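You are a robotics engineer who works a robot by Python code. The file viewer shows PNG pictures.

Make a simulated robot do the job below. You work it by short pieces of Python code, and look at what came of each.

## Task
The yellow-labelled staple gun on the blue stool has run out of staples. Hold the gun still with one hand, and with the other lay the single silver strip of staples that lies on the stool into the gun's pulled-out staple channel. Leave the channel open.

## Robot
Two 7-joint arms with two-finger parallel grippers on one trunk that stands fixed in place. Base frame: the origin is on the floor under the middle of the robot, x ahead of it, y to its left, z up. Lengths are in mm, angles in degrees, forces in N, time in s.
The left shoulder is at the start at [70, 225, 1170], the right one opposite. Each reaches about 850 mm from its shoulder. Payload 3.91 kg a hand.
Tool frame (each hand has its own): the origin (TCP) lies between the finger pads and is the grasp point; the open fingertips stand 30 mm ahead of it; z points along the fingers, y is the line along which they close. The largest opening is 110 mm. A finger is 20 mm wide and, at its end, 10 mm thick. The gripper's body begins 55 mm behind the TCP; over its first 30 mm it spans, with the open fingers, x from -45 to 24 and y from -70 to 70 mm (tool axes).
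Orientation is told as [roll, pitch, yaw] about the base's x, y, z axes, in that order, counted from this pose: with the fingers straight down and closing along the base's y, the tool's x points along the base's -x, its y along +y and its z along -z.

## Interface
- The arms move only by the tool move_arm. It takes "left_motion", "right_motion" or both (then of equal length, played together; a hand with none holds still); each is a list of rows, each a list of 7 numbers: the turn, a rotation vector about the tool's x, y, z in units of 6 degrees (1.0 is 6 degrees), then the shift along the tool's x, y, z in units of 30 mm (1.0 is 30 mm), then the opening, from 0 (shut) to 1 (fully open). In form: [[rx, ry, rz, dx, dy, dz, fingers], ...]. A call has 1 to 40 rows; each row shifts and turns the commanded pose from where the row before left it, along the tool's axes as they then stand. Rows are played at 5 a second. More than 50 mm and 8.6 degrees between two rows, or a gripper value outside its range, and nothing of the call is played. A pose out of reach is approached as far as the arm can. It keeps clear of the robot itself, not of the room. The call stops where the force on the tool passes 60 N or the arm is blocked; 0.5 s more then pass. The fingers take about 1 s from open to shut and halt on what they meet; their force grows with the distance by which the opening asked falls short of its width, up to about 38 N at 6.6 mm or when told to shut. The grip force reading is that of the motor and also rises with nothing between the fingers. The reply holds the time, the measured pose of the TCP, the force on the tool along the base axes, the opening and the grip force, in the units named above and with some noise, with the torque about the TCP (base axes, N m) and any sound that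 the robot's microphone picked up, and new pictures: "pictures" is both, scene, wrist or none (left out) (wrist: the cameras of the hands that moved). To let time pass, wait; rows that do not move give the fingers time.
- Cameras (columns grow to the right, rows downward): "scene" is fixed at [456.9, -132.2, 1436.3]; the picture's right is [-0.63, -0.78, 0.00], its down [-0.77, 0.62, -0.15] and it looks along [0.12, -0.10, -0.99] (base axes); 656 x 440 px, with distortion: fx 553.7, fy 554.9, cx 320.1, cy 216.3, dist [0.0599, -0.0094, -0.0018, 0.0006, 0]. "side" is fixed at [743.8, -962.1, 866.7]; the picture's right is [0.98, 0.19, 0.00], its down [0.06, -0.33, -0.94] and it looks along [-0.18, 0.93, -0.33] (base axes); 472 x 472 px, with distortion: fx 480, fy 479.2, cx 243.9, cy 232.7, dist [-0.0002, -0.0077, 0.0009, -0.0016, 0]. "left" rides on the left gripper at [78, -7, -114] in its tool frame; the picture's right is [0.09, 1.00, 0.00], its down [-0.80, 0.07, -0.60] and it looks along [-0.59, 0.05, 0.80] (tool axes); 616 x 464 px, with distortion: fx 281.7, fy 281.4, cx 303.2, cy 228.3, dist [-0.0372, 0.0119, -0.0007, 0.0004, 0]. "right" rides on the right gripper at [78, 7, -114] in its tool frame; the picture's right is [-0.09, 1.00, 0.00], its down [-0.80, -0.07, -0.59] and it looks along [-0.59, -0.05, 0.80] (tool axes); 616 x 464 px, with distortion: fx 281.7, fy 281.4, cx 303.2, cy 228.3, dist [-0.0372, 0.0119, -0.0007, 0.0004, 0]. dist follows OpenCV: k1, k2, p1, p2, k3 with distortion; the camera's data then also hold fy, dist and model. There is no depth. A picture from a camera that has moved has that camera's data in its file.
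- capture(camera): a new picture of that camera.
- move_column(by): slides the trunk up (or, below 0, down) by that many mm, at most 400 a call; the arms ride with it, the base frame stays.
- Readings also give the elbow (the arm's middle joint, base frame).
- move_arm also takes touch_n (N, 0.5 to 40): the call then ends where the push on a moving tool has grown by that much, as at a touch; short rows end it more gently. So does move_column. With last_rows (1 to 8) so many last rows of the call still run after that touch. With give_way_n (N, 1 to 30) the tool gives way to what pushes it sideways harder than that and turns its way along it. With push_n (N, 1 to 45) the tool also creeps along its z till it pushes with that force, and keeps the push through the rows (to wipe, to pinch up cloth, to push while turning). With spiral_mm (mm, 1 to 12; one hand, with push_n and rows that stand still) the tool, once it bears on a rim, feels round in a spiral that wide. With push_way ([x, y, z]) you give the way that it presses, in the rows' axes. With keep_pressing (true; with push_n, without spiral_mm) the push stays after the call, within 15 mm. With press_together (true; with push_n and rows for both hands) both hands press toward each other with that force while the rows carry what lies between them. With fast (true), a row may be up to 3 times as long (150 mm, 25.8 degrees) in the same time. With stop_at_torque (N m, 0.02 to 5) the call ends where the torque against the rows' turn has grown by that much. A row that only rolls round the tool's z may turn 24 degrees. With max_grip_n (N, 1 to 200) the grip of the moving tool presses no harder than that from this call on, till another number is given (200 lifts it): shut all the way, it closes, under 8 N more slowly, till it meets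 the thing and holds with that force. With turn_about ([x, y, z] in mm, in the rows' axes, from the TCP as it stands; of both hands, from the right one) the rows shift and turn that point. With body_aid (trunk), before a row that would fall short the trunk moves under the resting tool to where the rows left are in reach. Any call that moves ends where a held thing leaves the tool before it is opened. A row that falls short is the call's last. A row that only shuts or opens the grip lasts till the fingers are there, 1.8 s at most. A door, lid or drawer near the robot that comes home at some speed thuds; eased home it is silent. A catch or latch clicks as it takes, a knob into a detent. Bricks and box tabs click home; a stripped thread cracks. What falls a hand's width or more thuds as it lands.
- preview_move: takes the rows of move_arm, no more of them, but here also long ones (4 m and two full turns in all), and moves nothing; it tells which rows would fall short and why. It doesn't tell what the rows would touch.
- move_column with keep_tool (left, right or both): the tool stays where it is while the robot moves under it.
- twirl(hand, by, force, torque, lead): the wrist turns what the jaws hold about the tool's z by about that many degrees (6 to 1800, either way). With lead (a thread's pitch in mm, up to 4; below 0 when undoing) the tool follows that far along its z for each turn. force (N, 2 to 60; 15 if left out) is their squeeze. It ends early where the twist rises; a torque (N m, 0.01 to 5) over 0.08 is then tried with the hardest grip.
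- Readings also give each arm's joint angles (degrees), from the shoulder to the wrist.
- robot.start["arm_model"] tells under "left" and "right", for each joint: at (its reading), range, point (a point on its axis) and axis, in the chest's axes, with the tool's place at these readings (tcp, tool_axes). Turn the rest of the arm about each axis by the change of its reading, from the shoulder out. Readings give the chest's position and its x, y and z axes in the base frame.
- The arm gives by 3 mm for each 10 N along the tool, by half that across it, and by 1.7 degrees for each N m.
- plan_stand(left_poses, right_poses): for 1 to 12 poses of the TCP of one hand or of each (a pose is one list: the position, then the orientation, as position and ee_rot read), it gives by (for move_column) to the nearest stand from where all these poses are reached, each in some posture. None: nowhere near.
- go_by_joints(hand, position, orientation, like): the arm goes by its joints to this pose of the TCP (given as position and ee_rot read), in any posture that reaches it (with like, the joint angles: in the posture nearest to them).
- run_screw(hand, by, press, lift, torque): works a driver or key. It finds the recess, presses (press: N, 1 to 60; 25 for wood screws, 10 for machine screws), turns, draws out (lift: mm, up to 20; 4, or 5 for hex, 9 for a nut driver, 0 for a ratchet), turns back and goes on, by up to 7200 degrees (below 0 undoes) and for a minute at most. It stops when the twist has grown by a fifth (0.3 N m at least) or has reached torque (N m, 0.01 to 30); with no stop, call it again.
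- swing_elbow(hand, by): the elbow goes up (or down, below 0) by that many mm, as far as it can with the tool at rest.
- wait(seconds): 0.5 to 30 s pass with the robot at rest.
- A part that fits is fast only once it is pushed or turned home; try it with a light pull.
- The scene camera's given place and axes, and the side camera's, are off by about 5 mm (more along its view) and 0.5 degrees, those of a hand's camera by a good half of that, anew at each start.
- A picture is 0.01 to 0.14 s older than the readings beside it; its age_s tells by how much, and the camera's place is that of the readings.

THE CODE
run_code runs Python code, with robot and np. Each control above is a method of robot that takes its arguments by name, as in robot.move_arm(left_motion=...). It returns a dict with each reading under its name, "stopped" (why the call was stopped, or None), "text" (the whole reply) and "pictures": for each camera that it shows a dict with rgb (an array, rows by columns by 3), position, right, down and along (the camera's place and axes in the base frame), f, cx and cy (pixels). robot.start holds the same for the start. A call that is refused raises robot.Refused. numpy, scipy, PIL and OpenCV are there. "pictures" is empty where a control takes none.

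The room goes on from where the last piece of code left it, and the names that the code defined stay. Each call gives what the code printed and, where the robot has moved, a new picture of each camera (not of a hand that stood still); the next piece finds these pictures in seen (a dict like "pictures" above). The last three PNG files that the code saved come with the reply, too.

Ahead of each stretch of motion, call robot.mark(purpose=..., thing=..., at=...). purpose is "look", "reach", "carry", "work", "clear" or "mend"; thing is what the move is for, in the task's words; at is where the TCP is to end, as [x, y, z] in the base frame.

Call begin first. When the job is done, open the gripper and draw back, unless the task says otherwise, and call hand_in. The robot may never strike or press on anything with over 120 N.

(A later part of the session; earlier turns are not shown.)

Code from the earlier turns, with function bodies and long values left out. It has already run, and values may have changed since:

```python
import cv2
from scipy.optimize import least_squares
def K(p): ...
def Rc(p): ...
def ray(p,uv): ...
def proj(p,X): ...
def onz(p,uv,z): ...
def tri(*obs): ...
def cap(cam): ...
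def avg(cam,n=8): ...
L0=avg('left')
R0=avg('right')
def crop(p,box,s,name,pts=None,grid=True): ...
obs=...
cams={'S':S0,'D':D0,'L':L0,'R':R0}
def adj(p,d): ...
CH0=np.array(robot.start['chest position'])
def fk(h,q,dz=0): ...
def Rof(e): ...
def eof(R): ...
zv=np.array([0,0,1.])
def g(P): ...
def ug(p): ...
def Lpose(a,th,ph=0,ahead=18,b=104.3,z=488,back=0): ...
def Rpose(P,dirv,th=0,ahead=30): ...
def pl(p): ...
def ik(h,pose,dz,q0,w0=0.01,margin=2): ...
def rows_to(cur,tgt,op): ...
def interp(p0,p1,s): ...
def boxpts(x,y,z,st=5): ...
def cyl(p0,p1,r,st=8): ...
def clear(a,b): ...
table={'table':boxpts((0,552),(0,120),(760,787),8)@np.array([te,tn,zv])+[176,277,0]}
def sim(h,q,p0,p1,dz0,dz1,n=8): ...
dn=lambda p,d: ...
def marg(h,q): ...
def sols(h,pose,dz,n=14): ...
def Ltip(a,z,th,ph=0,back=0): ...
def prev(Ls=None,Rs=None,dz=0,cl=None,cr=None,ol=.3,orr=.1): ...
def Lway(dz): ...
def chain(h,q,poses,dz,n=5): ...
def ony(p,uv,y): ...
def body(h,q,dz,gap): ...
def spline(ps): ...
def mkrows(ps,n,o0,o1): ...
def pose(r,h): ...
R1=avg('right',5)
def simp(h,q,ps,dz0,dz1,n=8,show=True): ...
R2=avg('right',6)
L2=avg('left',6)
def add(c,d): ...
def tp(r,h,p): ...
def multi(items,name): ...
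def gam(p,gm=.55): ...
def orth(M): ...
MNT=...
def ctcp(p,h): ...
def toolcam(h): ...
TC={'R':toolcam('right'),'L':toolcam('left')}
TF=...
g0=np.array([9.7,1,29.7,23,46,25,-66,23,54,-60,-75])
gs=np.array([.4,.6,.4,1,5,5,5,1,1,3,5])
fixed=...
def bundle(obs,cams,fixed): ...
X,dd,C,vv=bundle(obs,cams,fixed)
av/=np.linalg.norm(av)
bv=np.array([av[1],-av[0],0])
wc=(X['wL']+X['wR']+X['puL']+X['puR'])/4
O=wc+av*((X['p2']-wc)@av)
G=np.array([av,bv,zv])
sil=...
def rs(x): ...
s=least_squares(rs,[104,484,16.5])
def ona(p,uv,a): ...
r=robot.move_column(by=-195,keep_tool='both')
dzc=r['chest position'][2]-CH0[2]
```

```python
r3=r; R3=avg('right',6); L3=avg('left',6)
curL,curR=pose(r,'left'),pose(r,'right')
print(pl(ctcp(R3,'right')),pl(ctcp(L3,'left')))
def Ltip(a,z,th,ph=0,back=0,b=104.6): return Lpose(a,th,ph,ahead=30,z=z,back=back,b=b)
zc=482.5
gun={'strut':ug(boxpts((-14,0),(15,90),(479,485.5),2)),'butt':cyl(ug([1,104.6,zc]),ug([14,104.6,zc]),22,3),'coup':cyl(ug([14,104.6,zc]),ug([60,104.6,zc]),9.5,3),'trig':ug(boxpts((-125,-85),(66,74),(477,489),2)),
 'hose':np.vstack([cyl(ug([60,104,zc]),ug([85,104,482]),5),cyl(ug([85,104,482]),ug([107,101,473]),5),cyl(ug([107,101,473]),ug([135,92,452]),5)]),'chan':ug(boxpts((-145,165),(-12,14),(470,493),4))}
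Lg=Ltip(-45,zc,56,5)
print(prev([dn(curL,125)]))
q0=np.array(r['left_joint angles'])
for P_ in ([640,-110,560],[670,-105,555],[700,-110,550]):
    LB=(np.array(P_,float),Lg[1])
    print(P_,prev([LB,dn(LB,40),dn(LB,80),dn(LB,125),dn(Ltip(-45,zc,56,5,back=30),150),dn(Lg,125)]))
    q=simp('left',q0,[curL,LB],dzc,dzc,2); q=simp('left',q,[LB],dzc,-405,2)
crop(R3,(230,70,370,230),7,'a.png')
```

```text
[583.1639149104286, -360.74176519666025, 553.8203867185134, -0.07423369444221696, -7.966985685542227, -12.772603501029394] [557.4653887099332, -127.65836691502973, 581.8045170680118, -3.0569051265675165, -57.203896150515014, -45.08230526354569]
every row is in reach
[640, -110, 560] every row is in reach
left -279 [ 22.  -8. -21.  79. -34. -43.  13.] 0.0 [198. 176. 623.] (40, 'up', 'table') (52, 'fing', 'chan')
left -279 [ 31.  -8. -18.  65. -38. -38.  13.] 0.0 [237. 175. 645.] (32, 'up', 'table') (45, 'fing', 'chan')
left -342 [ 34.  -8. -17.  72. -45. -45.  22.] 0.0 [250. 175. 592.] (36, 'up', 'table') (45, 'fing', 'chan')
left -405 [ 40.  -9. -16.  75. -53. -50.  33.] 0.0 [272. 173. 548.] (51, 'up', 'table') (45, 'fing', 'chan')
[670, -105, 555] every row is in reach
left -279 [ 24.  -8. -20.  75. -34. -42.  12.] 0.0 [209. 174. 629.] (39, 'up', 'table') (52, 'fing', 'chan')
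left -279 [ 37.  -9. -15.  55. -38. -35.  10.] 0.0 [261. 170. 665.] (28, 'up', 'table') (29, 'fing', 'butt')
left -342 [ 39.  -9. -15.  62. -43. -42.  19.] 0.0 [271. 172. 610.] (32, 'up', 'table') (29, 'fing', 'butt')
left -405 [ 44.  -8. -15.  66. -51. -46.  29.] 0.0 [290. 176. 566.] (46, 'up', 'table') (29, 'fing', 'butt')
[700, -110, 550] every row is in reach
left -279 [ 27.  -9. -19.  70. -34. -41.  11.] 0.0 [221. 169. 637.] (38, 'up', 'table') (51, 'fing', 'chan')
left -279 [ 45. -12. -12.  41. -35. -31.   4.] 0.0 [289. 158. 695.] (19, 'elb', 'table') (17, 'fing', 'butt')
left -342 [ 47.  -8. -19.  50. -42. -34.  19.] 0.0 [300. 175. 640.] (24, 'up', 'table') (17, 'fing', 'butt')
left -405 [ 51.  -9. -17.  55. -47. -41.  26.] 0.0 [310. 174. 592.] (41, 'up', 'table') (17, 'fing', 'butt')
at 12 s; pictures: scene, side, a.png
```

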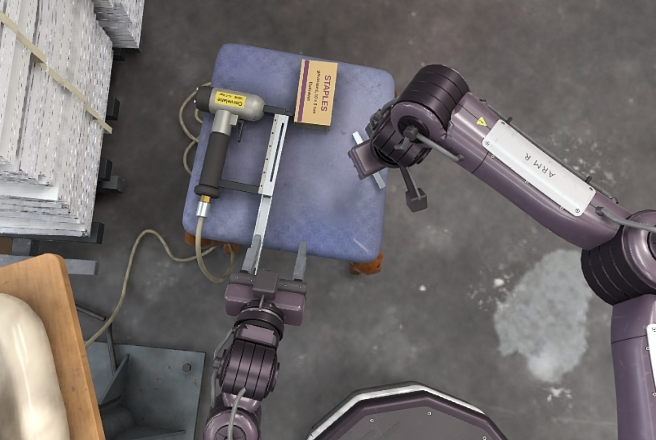

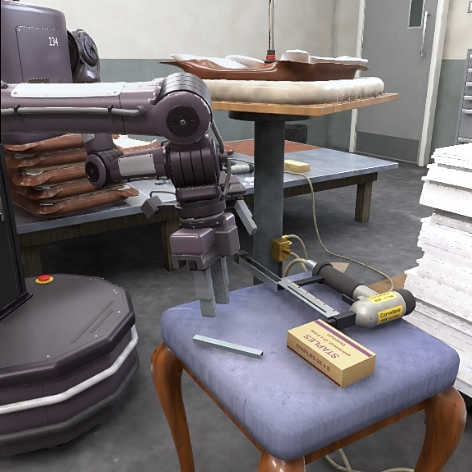

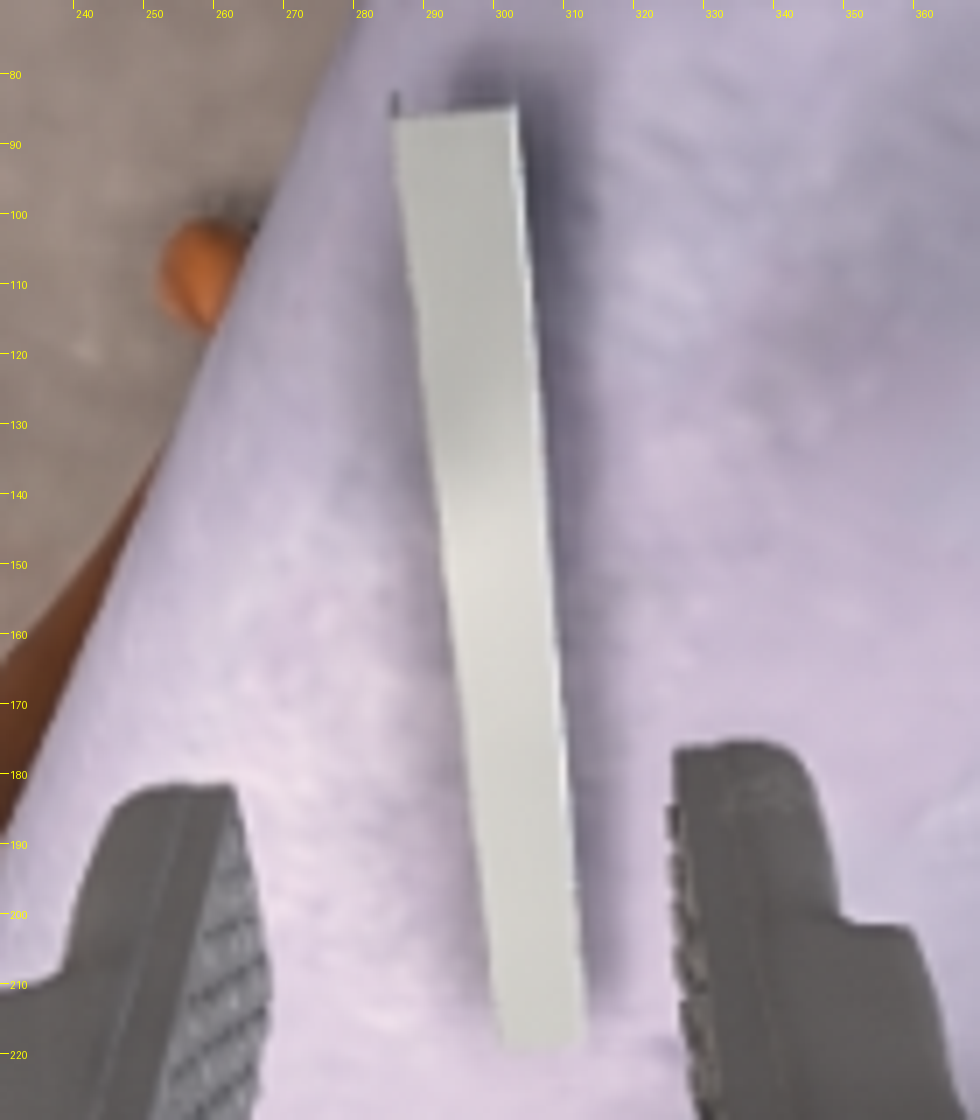

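```python
def locate(p,h,pts,sp=1.2,sr=.12):
    k='R' if h=='right' else 'L'; Xs=np.array([X[n] for n in pts]); uv=np.array(list(pts.values()))
    s=least_squares(lambda v:np.r_[(proj(adj(p,dd[k]+v),Xs)-uv).ravel()/.35,v/np.array([sp]*3+[sr]*3)],np.zeros(6))
    print('locate',s.x,s.fun[:-6]*.35)
    return ctcp(adj(p,s.x),h),adj(p,dd[k]+s.x)
tR,_=locate(R3,'right',dict(sNR=(285.8,86.6),sNL=(303.4,84.6),sFR=(300.6,219.6),sFL=(313.4,218.6)))
tL=ctcp(L3,'left')
sN=(X['sNL']+X['sNR'])/2; sF=(X['sFL']+X['sFR'])/2; sc=(sN+sF)/2; sd=sN-sF; SL=np.linalg.norm(sd); sd[2]=0; sd/=np.linalg.norm(sd)
RB=Rpose(sc+[0,0,7],sd); LB=(np.array([640.,-112,560]),Lg[1])
print(pl(tR),pl(RB),SL)
ml=mkrows([tL,LB],7,None,.56); mr=mkrows([tR,RB],7,None,.22)
robot.mark(purpose='reach',thing='strip of staples (right hand) and staple gun (left hand)',at=[float(v) for v in RB[0]])
r=robot.move_arm(left_motion=ml,right_motion=mr)
print(r['text'])
dzc=r['chest position'][2]-CH0[2]
print(clear(body('left',r['left_joint angles'],dzc,60),table))
r4=r; R4=avg('right',6); L4=avg('left',6); D4=avg('side',6)
print(pl(ctcp(R4,'right')),pl(ctcp(L4,'left')))
crop(R4,(230,60,370,270),6,'a.png'); crop(D4,(180,290,280,370),10,'b.png'); crop(L4,(0,50,200,200),6,'c.png')
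```

```text
locate [ 1.39 -0.13  0.61 -0.01 -0.08  0.02] [ 0.    0.04 -0.08  0.01  0.5   0.06 -0.28 -0.14]
[583.950114409989, -359.32258873137476, 553.2924132844332, -0.0304603849825215, -7.961361501277823, -12.702937611568066] [603.2274709273771, -361.0990729402957, 503.5477701362623, 0.0, 0.0, -12.899476147038305] 112.9717667907458
t: 13.4
left_position: [639.7, -111.5, 558.5]
left_ee_rot: [-8.7, -55.6, -42.5]
left_ft_force: [0.3, 1.1, -0.9]
left_ft_torque: [0.0, 0.02, 0.0]
left_finger_gap: 62.1
left_grasp_force: 0.1
left_joint angles: [30.1, -8.0, -18.4, 66.9, -37.9, -38.6, 14.0]
left_elbow: [237.9, 176.2, 642.2]
right_position: [602.6, -360.3, 506.1]
right_ee_rot: [0.0, -0.2, -13.2]
right_ft_force: [0.2, 0.0, -0.5]
right_ft_torque: [-0.02, 0.0, 0.02]
right_finger_gap: 24.0
right_grasp_force: 0.1
right_joint angles: [73.4, 35.0, -78.3, 41.5, -80.5, -10.6, 107.3]
right_elbow: [316.8, -382.9, 822.9]
left joints allow a turn about the tool's z of: [300.0, -10.0]
right joints allow a turn about the tool's z of: [70.0, -310.0]
trunk travel left (down, up): [-385.0, 555.0]
chest position: [4.9, -1.3, 890.6]
chest axes: [[1.0, 0.0, -0.005], [0.0, 1.0, 0.0016], [0.005, -0.0016, 1.0]]
[(32, 'up', 'table'), (52, 'j5', 'table'), (66, 'elb', 'table')]
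[605.2029485897299, -361.1564214544923, 505.8508685550876, -0.035818910154904904, -0.39938472893526683, -13.1844367228162] [639.6376257525334, -111.85358923654574, 559.6006843220732, -8.99981285832573, -55.58911418327689, -42.35156016788596]
at 13 s; pictures: scene, right, left, side, a.png, b.png, c.png
```

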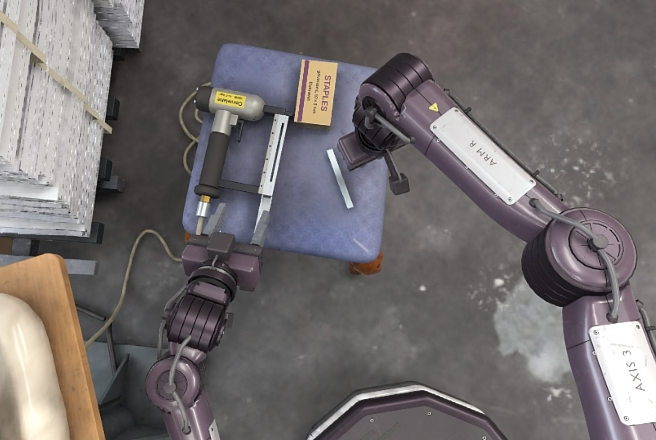

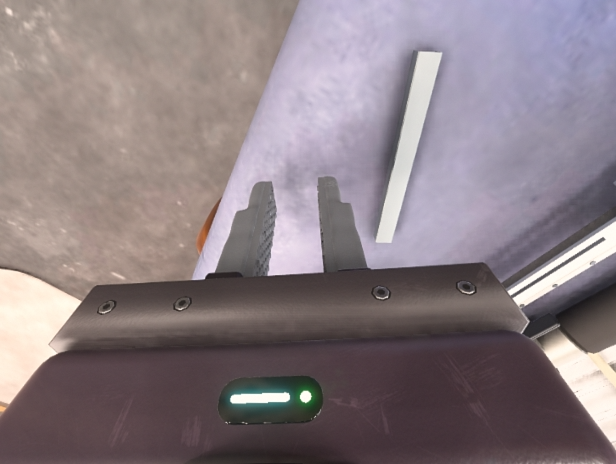

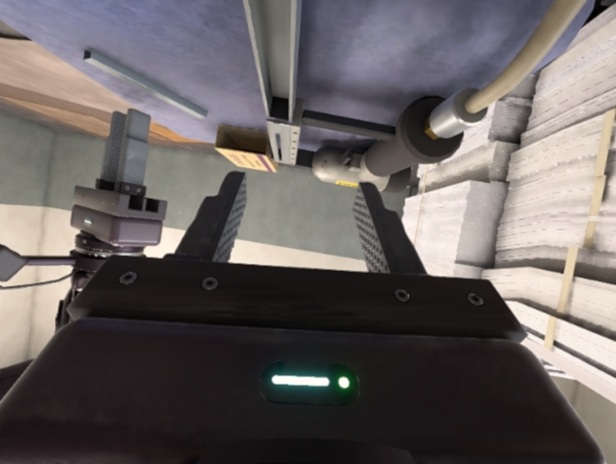

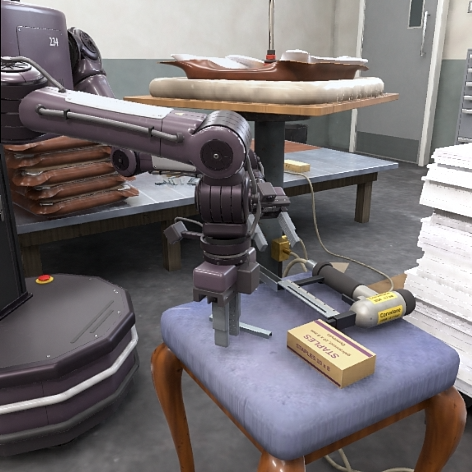

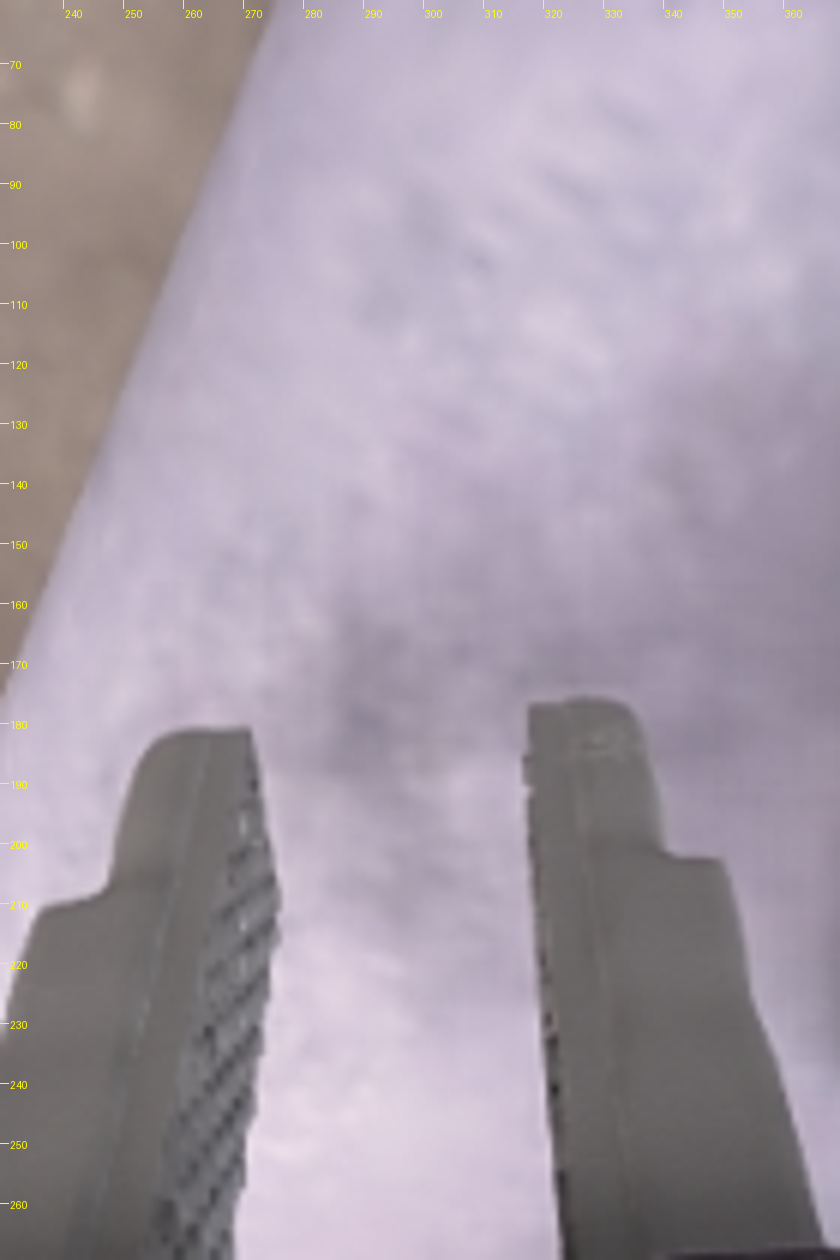

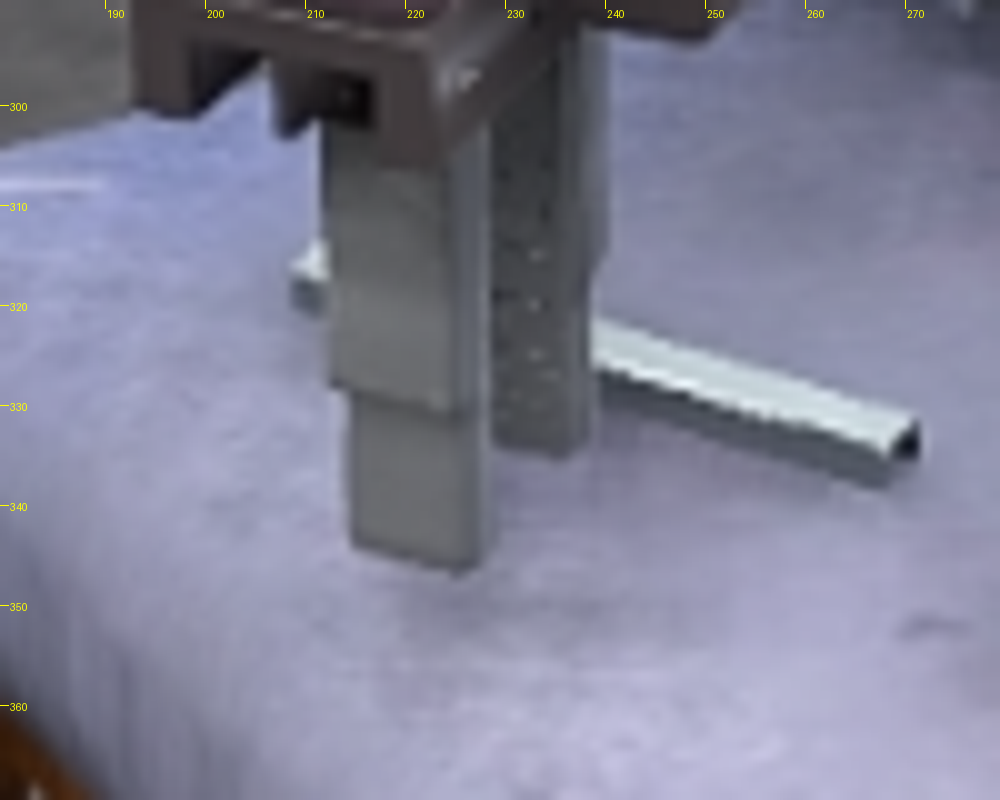

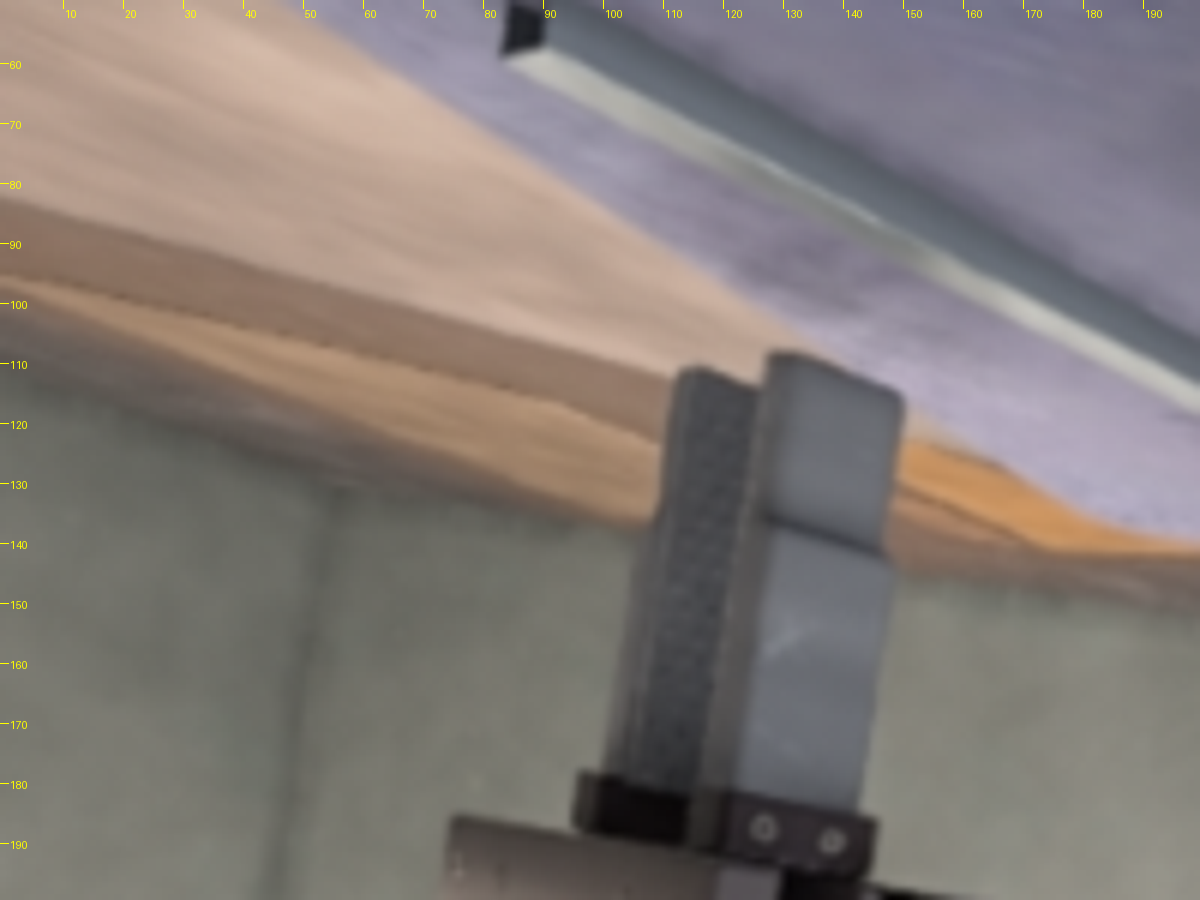

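```python
S4=avg('scene',6)
pts=proj(C['S'],[X[n] for n in X if n[0] in 'brp' or n[:2]=='sl'])
crop(S4,(185,50,385,225),6,'a.png',pts)
crop(R4,(355,40,465,255),6,'b.png')
crop(L4,(70,30,330,180),5,'c.png',proj(adj(L4,dd['L']),[X[n] for n in X if n[0] in 'brp' or n[:2]=='sl']))
```

```text
at 13 s; pictures: a.png, b.png, c.png
```

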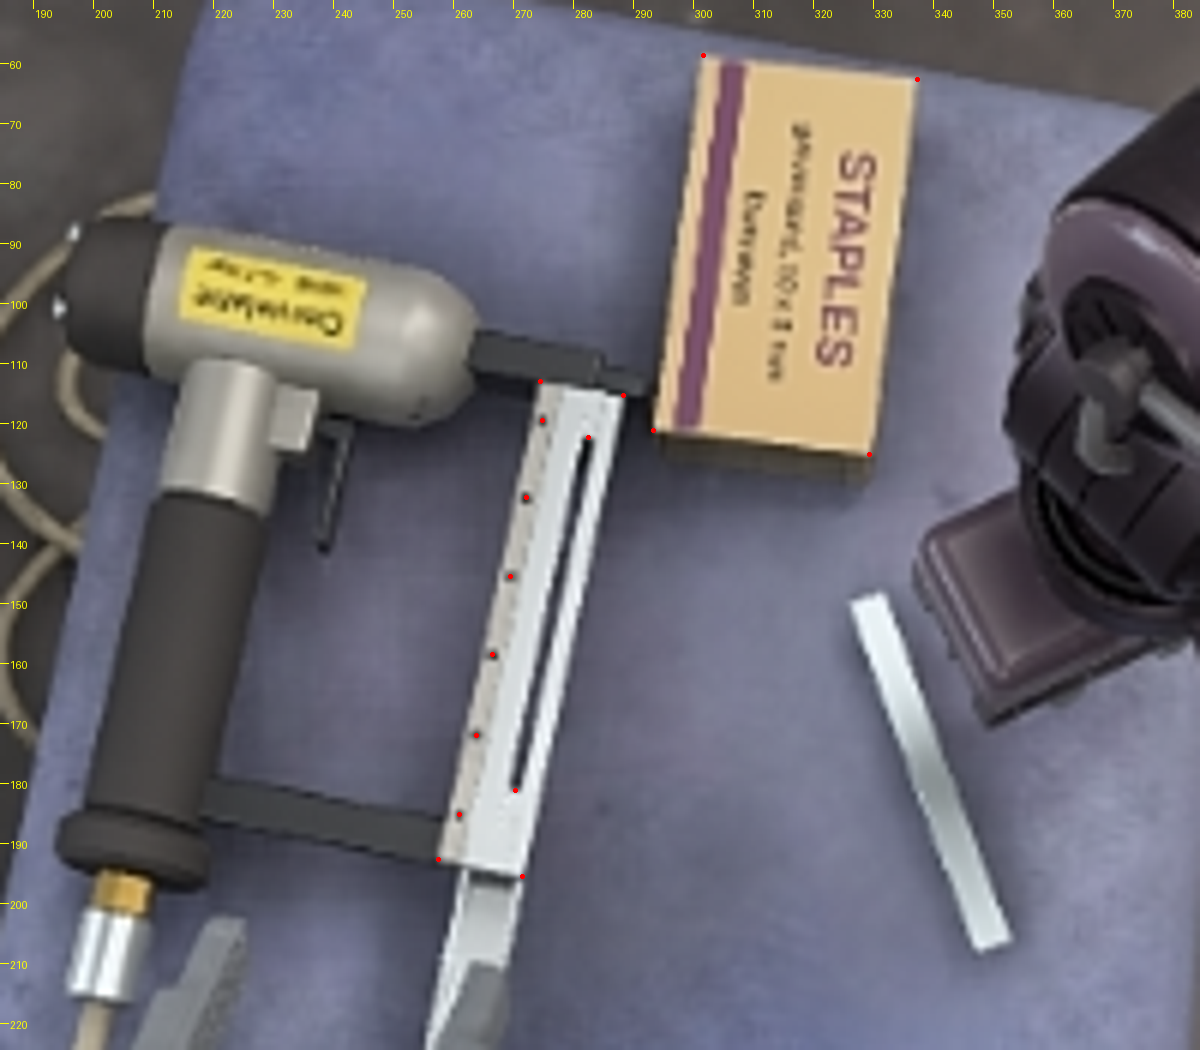

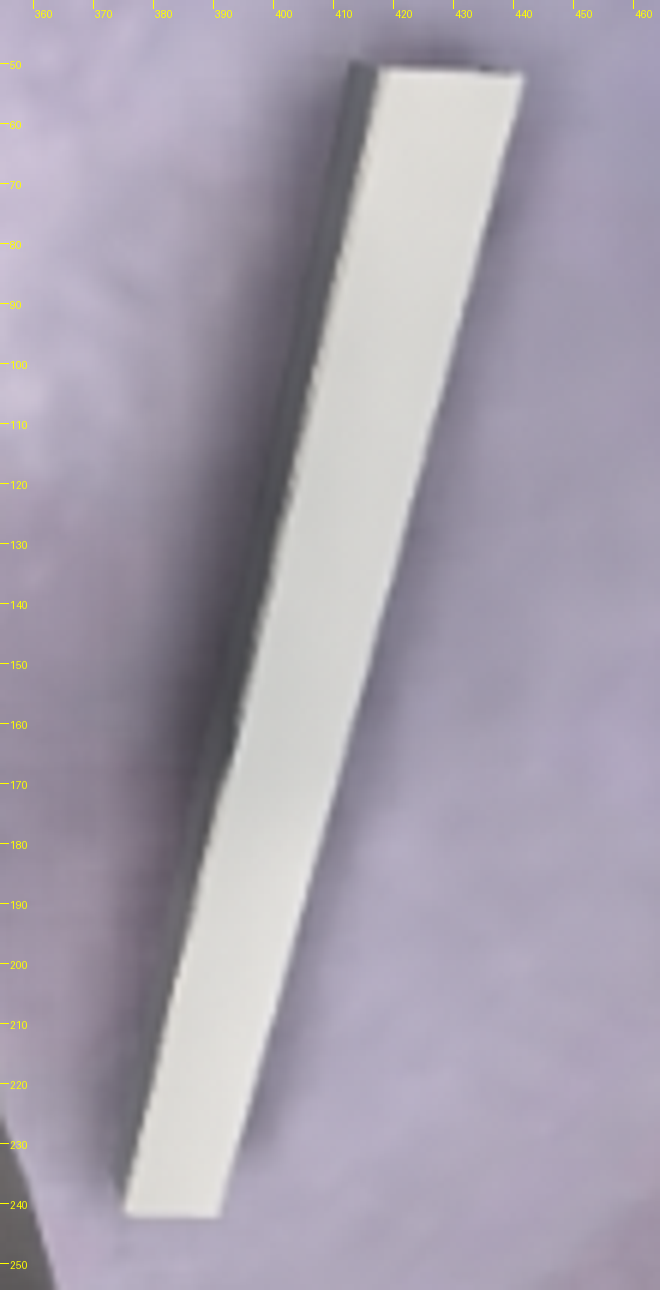

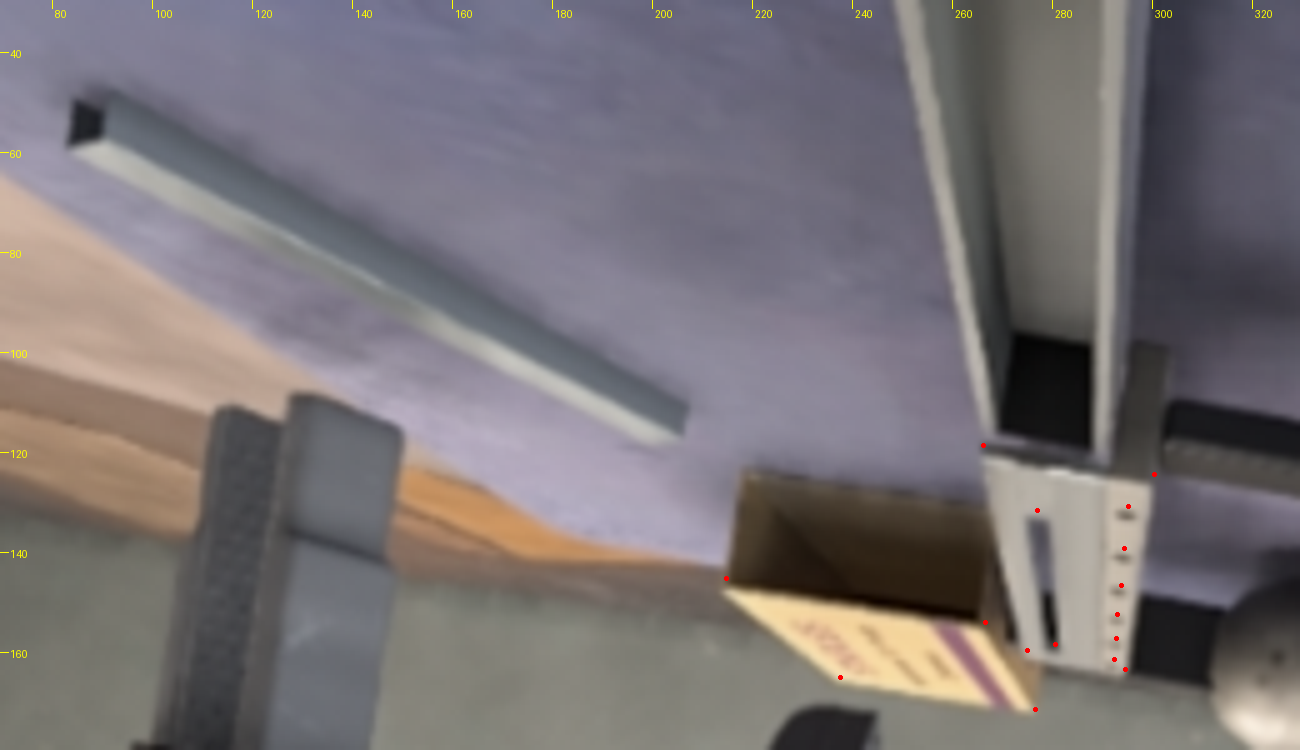

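```python
def blob(p,uv,rad=4):
    g_=p['f32'].mean(2); u,v=uv
    for it in range(3):
        x0,y0=int(round(u)),int(round(v)); ys,xs=np.mgrid[y0-rad:y0+rad+1,x0-rad:x0+rad+1]
        bh=cv2.morphologyEx(g_,cv2.MORPH_BLACKHAT,cv2.getStructuringElement(cv2.MORPH_ELLIPSE,(9,9)))[ys,xs]; w=np.clip(bh-.4*bh.max(),0,None)
        u,v=(w*xs).sum()/w.sum(),(w*ys).sum()/w.sum()
    return (u,v)
add('S',dict(tFL=(326.2,149.8),tFR=(331.7,148),tNR=(353.2,206.2),tNL=(347.5,208.3)))
add('R4',dict(tNR=(417.5,50.5),tNL=(442,51.7),tFR=(374.8,242.3),tFL=(391.2,242.3)))
add('L4',dict(tNR=(82.7,59.3),tNL=(90.3,57.3),tFL=(206.5,116.7),tFR=(199.5,118.9),r6=(294.9,132.5),r5=(293.9,140.9),r4=(293.1,147.7),boxC=(213.9,146.9),p2=(266.1,120.3),p3=(300.1,126.1),sl2=(276.9,133.1)))
add('D',dict(tFL=(271.6,331.1),tFR=(268.4,334.3),tNR=(208.5,317)))
pp=[]
for n in ('r5','r4','r3'):
    uv=proj(adj(R4,dd['R']),X[n])[0]
    if uv[0]<608: b=blob(R4,uv); print(n,uv,b); pp.append(b); add('R4',{n:b})
cams.update(R4=R4,L4=L4)
X,dd,C,vv=bundle(obs,cams,fixed); print(dd,vv)
for n in X:
    if n[0] in 'tsp': print(n,X[n],g(X[n]),max(np.abs(proj(C[c],X[n])[0]-uv).max() for c,uv in obs[n].items()).round(1))
tR=ctcp(adj(R4,vv['R4']),'right'); tL=ctcp(adj(L4,vv['L4']),'left'); print(pl(tR),pl(tL))
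def tips(t,gap): return [t[0]+t[1]@np.array([sx*9.55,sy*(gap/2+1.2),29.3]) for sx in(1,-1) for sy in(1,-1)]
crop(R4,(500,210,616,320),6,'a.png',pp)
crop(D4,(180,290,280,370),10,'b.png',proj(C['D'],tips(tR,24))); crop(L4,(80,80,180,160),10,'c.png',proj(C['L4'],tips(tR,24)))
```

```text
r5 [591.66 259.74] (np.float64(591.2568059409294), np.float64(262.1687432116399))
r4 [554.15 283.09] (np.float64(554.2756367023696), np.float64(284.8814320511781))
r3 [520.93 303.14] (np.float64(521.4738584564668), np.float64(305.07421122214123))
D [-0.39  1.25]
L2 [-0.19 -0.74]
L2 [ 0.16 -0.17]
D [0.62 0.41]
D [-1.01 -0.3 ]
R [[ 0.95  0.41 -0.08 -0.13  0.06 -0.13  0.43  0.31  0.17 -0.16 -0.19 -1.14 -0.38  0.09  0.36]
 [ 0.24 -0.13  0.22  0.34  0.34 -0.35  0.51 -0.08 -0.3   0.06  0.47  0.09 -0.42 -0.12  0.02]]
L [[ 0.81  0.09 -0.31  0.43 -0.65  0.38 -0.3  -0.18  0.21  0.24 -0.47 -0.59  0.59 -0.07]
 [-0.22 -0.56  0.01 -0.24  1.49 -0.09 -0.11  0.29 -0.18 -0.12 -0.15  0.15  0.5  -0.09]]
[  9.58   1.22  29.29  23.61  46.08  25.26 -66.21  23.1   55.15 -57.69 -76.35]
{'D': array([ 1.58,  0.01, -9.7 ,  0.27, -0.2 , -0.02]), 'L': array([ 0.74, -0.07, -2.33, -0.1 , -0.26,  0.2 ]), 'R': array([ 3.61, -1.29,  0.17, -0.43, -0.16,  0.23]), 'S': array([-2.17, -1.3 , -0.53, -0.11, -0.01,  0.09])} {'L': array([-0.21,  0.28, -0.01,  0.07,  0.05,  0.03]), 'R': array([-0.07, -0.12,  0.01, -0.03,  0.02, -0.  ]), 'R1': array([-0.84, -0.23, -0.06, -0.05,  0.16,  0.07]), 'R2': array([ 0.96,  0.52, -0.21,  0.06, -0.1 , -0.04]), 'L2': array([ 0.19, -0.15,  0.04, -0.02, -0.02, -0.03]), 'R4': array([-0.08, -0.61, -0.12, -0.04, -0.  ,  0.02]), 'L4': array([ 0.13, -0.5 ,  0.02, -0.05, -0.03, -0.03])}
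sFL [ 659.35 -368.32  467.09] [-144.11 -126.14  467.09] 0.4
sFR [ 657.6  -379.05  466.87] [-151.18 -134.4   466.87] 0.5
sNR [ 547.39 -353.88  467.13] [ -60.91 -202.44  467.13] 0.4
sNL [ 549.55 -343.07  467.24] [ -54.03 -193.83  467.24] 0.6
sl1 [ 746.96 -279.65  492.7 ] [-132.77   -2.02  492.7 ] 0.4
sl2 [ 677.22 -197.03  493.35] [-24.66  -2.09 493.35] 0.2
p1 [ 750.46 -295.42  492.47] [-147.09   -9.5   492.47] 0.3
p2 [ 656.18 -182.89  492.6 ] [ -0.29  -9.06 492.6 ] 0.5
p3 [ 675.31 -167.16  492.2 ] [ -0.58  15.71 492.2 ] 0.4
p4 [ 768.89 -279.13  493.08] [-146.51   15.09  493.08] 0.2
puR [576.45 -84.73 489.29] [126.15  -6.76 489.29] 0.4
puL [586.63 -75.62 489.77] [126.56   6.89 489.77] 0.3
tFL [ 665.16 -312.45  467.25] [-105.13  -85.69  467.25] 0.9
tFR [ 661.56 -323.21  467.95] [-111.04  -95.38  467.95] 0.4
tNR [ 555.01 -285.59  467.32] [ -13.6  -152.61  467.32] 0.7
tNL [ 558.73 -274.89  467.52] [  -7.82 -142.86  467.52] 0.2
[604.5677731072827, -361.0311730304841, 505.5282753321173, -0.0425964388183727, -0.35824266267996524, -13.16578395218615] [639.7446657685439, -111.80213828845837, 558.9628889998592, -8.947417602110507, -55.541091429154946, -42.36683374445559]
at 13 s; pictures: a.png, b.png, c.png
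```

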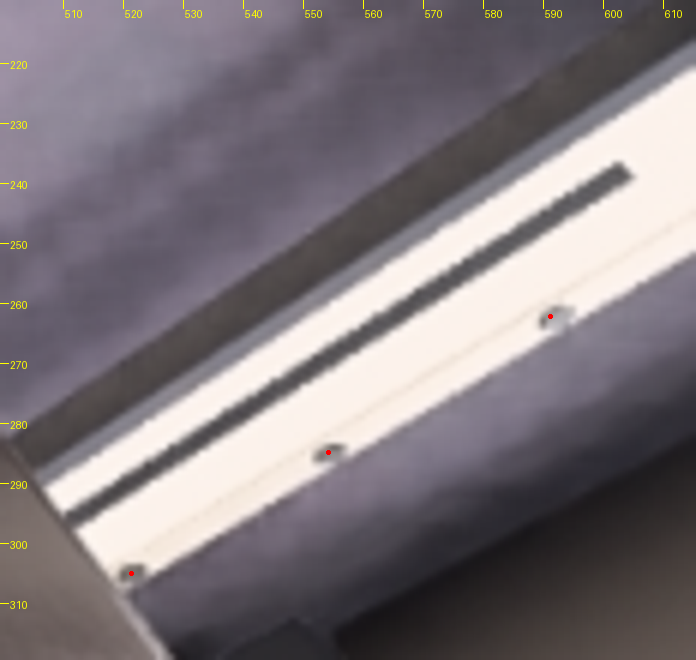

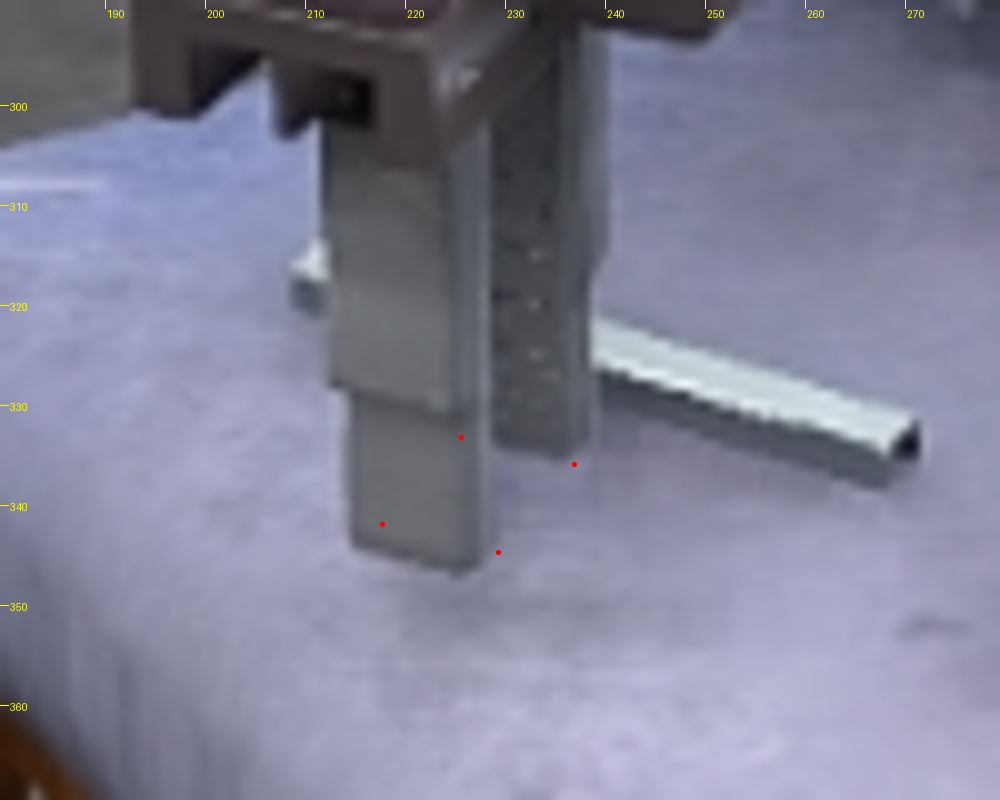

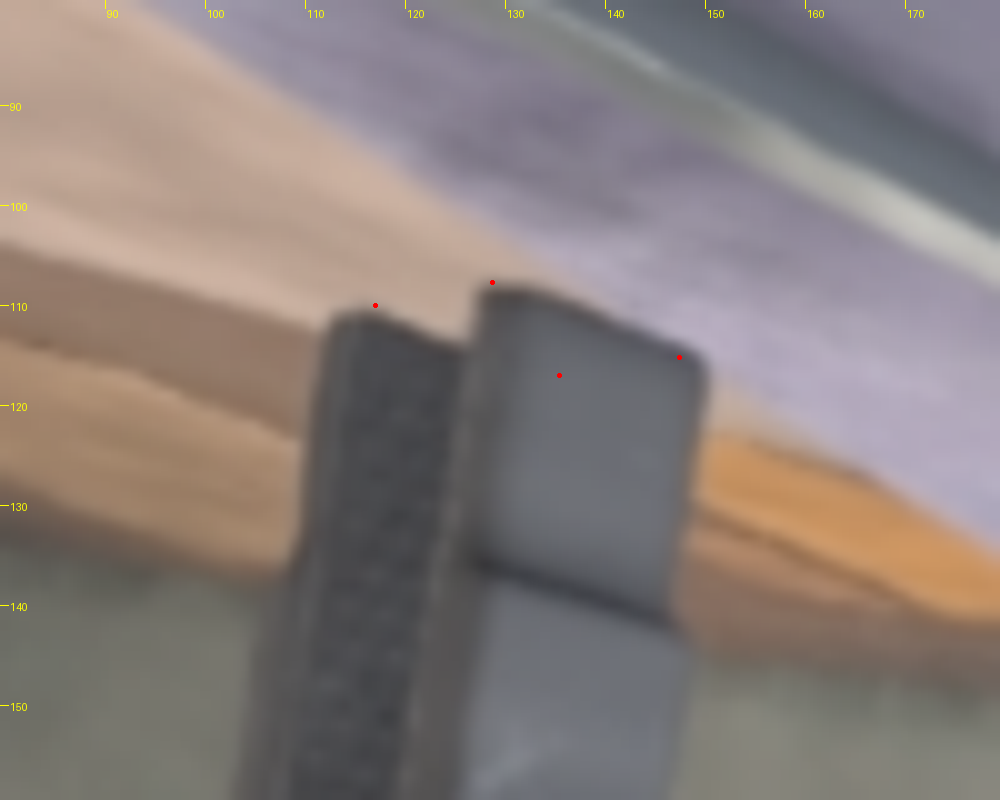

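```python
sN=(X['tNL']+X['tNR'])/2; sF=(X['tFL']+X['tFR'])/2; sc=(sN+sF)/2; sd=sN-sF; SL=np.linalg.norm(sd); sd[2]=0; sd/=np.linalg.norm(sd); sc[2]=467.3
RB=Rpose(sc+[0,0,6.5],sd); print(pl(RB),SL)
mr=mkrows([tR,RB],5,None,.22)
robot.mark(purpose='reach',thing='strip of staples',at=[float(v) for v in RB[0]])
r=robot.move_arm(right_motion=mr)
print(r['text'])
r5=r; R5=avg('right',6); L5=avg('left',6); D5=avg('side',6)
print(pl(ctcp(R5,'right')))
tn_=['tNR','tNL','tFR','tFL']
crop(R5,(230,50,370,270),6,'a.png',proj(adj(R5,dd['R']),[X[n] for n in tn_])); crop(L5,(75,35,215,135),8,'c.png',proj(C['L4'],tips(ctcp(R5,'right'),24)+[X[n] for n in tn_]))
```

```text
[610.1161236113119, -299.03527287272004, 503.8, 0.0, 0.0, -19.44191631198518] 112.93039848941143
t: 14.8
left_position: [639.6, -111.2, 558.7]
left_ee_rot: [-8.7, -55.6, -42.6]
left_ft_force: [0.0, 0.5, 0.1]
left_ft_torque: [0.01, -0.05, -0.02]
left_finger_gap: 62.1
left_grasp_force: 0.0
left_joint angles: [30.0, -7.9, -18.5, 67.0, -37.7, -38.7, 14.0]
left_elbow: [237.9, 176.2, 642.2]
right_position: [607.2, -298.5, 503.3]
right_ee_rot: [0.0, 0.2, -19.3]
right_ft_force: [0.0, 0.1, 0.1]
right_ft_torque: [-0.01, -0.01, -0.03]
right_finger_gap: 24.0
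right_grasp_force: 0.0
right_joint angles: [72.4, 29.9, -76.1, 43.5, -82.0, -14.0, 120.2]
right_elbow: [330.4, -358.7, 814.5]
right joints allow a turn about the tool's z of: [50.0, -320.0]
trunk travel left (down, up): [-385.0, 555.0]
chest position: [4.8, -1.1, 890.6]
chest axes: [[1.0, 0.0, -0.0049], [0.0, 1.0, 0.0013], [0.0049, -0.0013, 1.0]]
[608.9256834990508, -298.29364502268675, 503.4859930261507, -0.06484432828856186, 0.08972079846650428, -19.416255380516688]
at 15 s; pictures: scene, right, side, a.png, c.png
```

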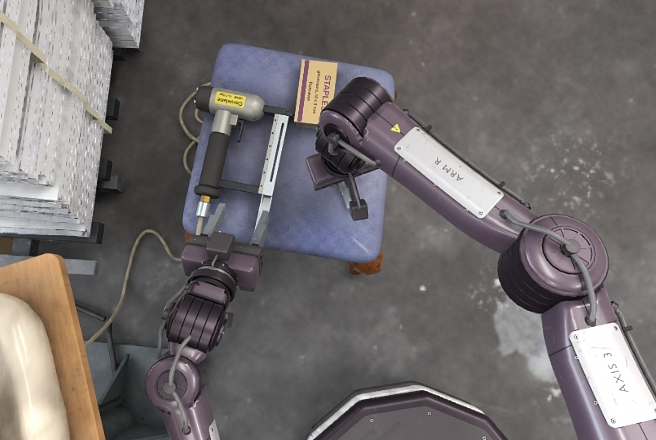

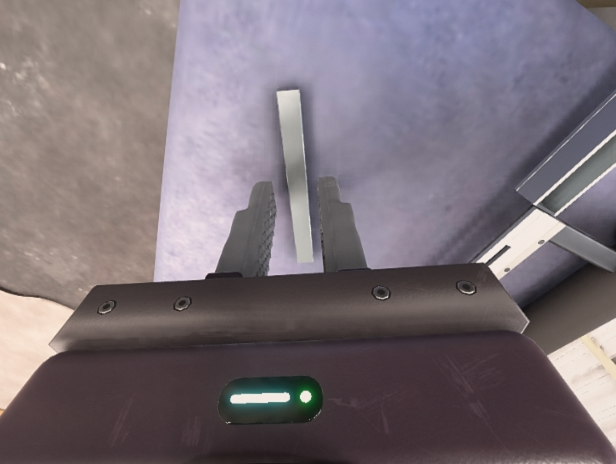

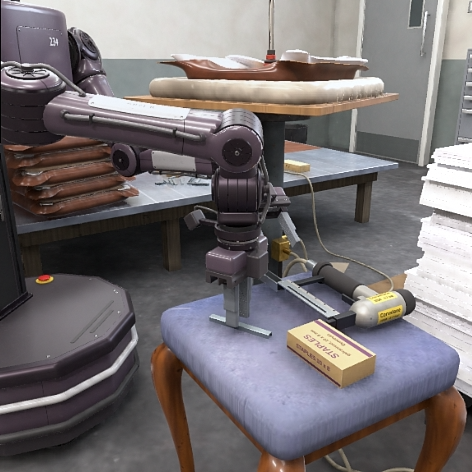

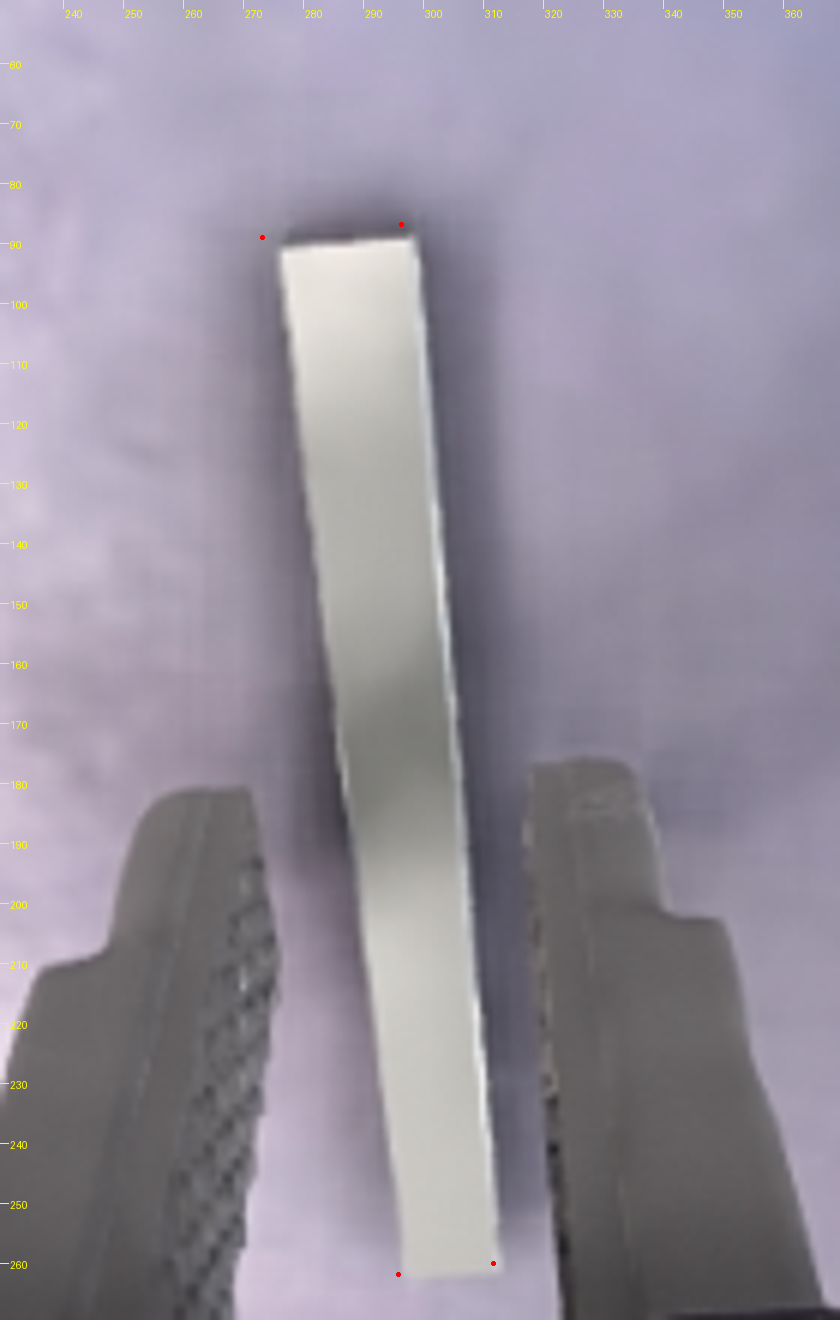

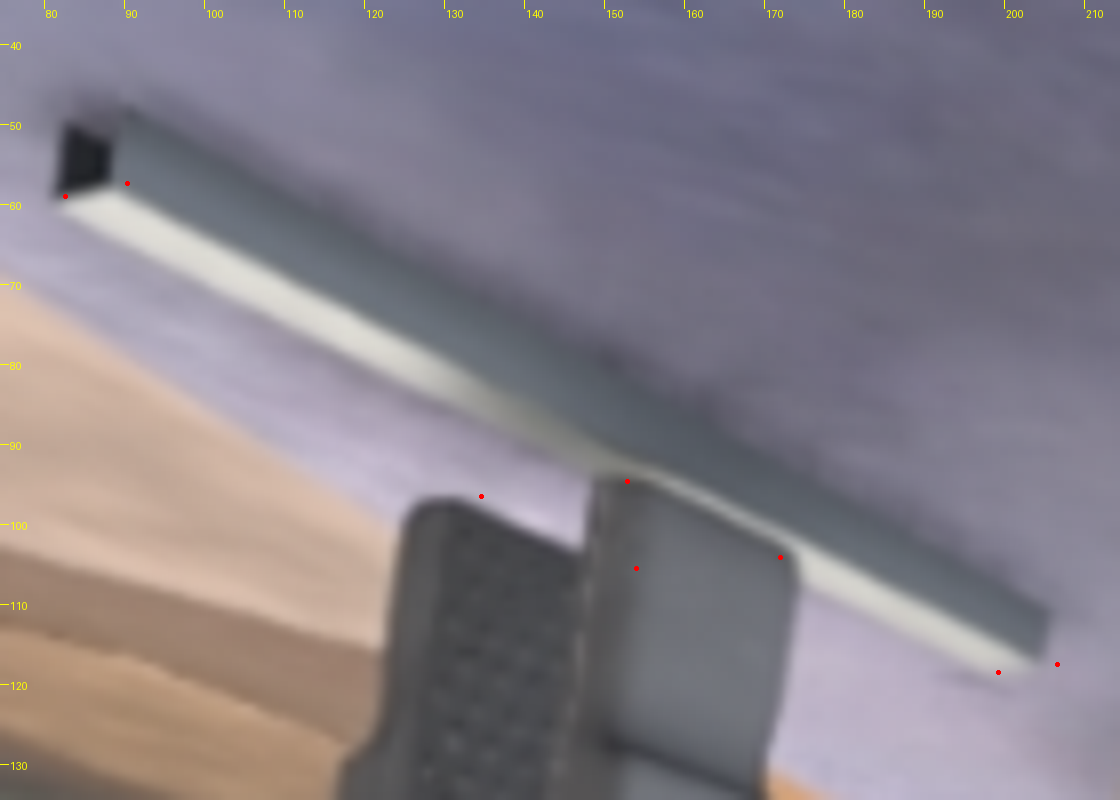

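```python
tR,cR=locate(R5,'right',dict(tNR=(275.8,90.7),tNL=(298.8,89),tFR=(296.8,262.5),tFL=(313.2,261.2),r6=blob(R5,proj(adj(R5,dd['R']),X['r6'])[0]),r5=blob(R5,proj(adj(R5,dd['R']),X['r5'])[0])))
print(pl(tR),[tR[1].T@(X[n]-tR[0]) for n in tn_])
tL,cL=locate(L5,'left',dict(tNR=(81,59.9),tNL=(88.5,57.9),tFL=(204.9,117.25)))
T=tips(tR,24)[1]; o,d=ray(cL,(130.4,96.75)); print('tip',T,o+d*np.linalg.norm((T-o)[:2])/np.linalg.norm(d[:2]))
for n,uv in (('tNR',(82.6,49.6)),('tNL',(89.7,47.3)),('tFL',(205.9,110.5))):
    o,d=ray(cL,uv); print(n,X[n],o+d*np.linalg.norm((X[n]-o)[:2])/np.linalg.norm(d[:2]))
crop(D5,(200,290,280,350),12,'b.png',proj(C['D'],tips(tR,24)+[X[n] for n in tn_]))
```

```text
locate [-0.81 -0.88 -0.07  0.02  0.08  0.17] [-0.16  0.1   0.09 -0.34  0.46  0.58 -0.11  0.11  0.03 -0.08 -0.29 -0.25]
[607.8686832705129, -298.91643603178045, 503.05075475595334, -0.22873250276911422, 0.08228562669296753, -19.323383889337137] [array([54.24, -4.77, 35.82]), array([54.27,  6.56, 35.58]), array([-58.76,  -5.02,  35.04]), array([-58.59,   6.33,  35.69])]
locate [ 1.59 -0.53 -0.76  0.02 -0.04 -0.09] [-0.12 -0.29  0.09  0.01  0.18  0.35]
tip [ 594.41 -308.31  473.82] [ 593.6  -308.44  474.67]
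tNR [ 555.01 -285.59  467.32] [ 555.15 -285.59  459.74]
tNL [ 558.73 -274.89  467.52] [ 558.47 -274.9   459.9 ]
tFL [ 665.16 -312.45  467.25] [ 664.88 -312.56  459.6 ]
at 15 s; pictures: b.png
```

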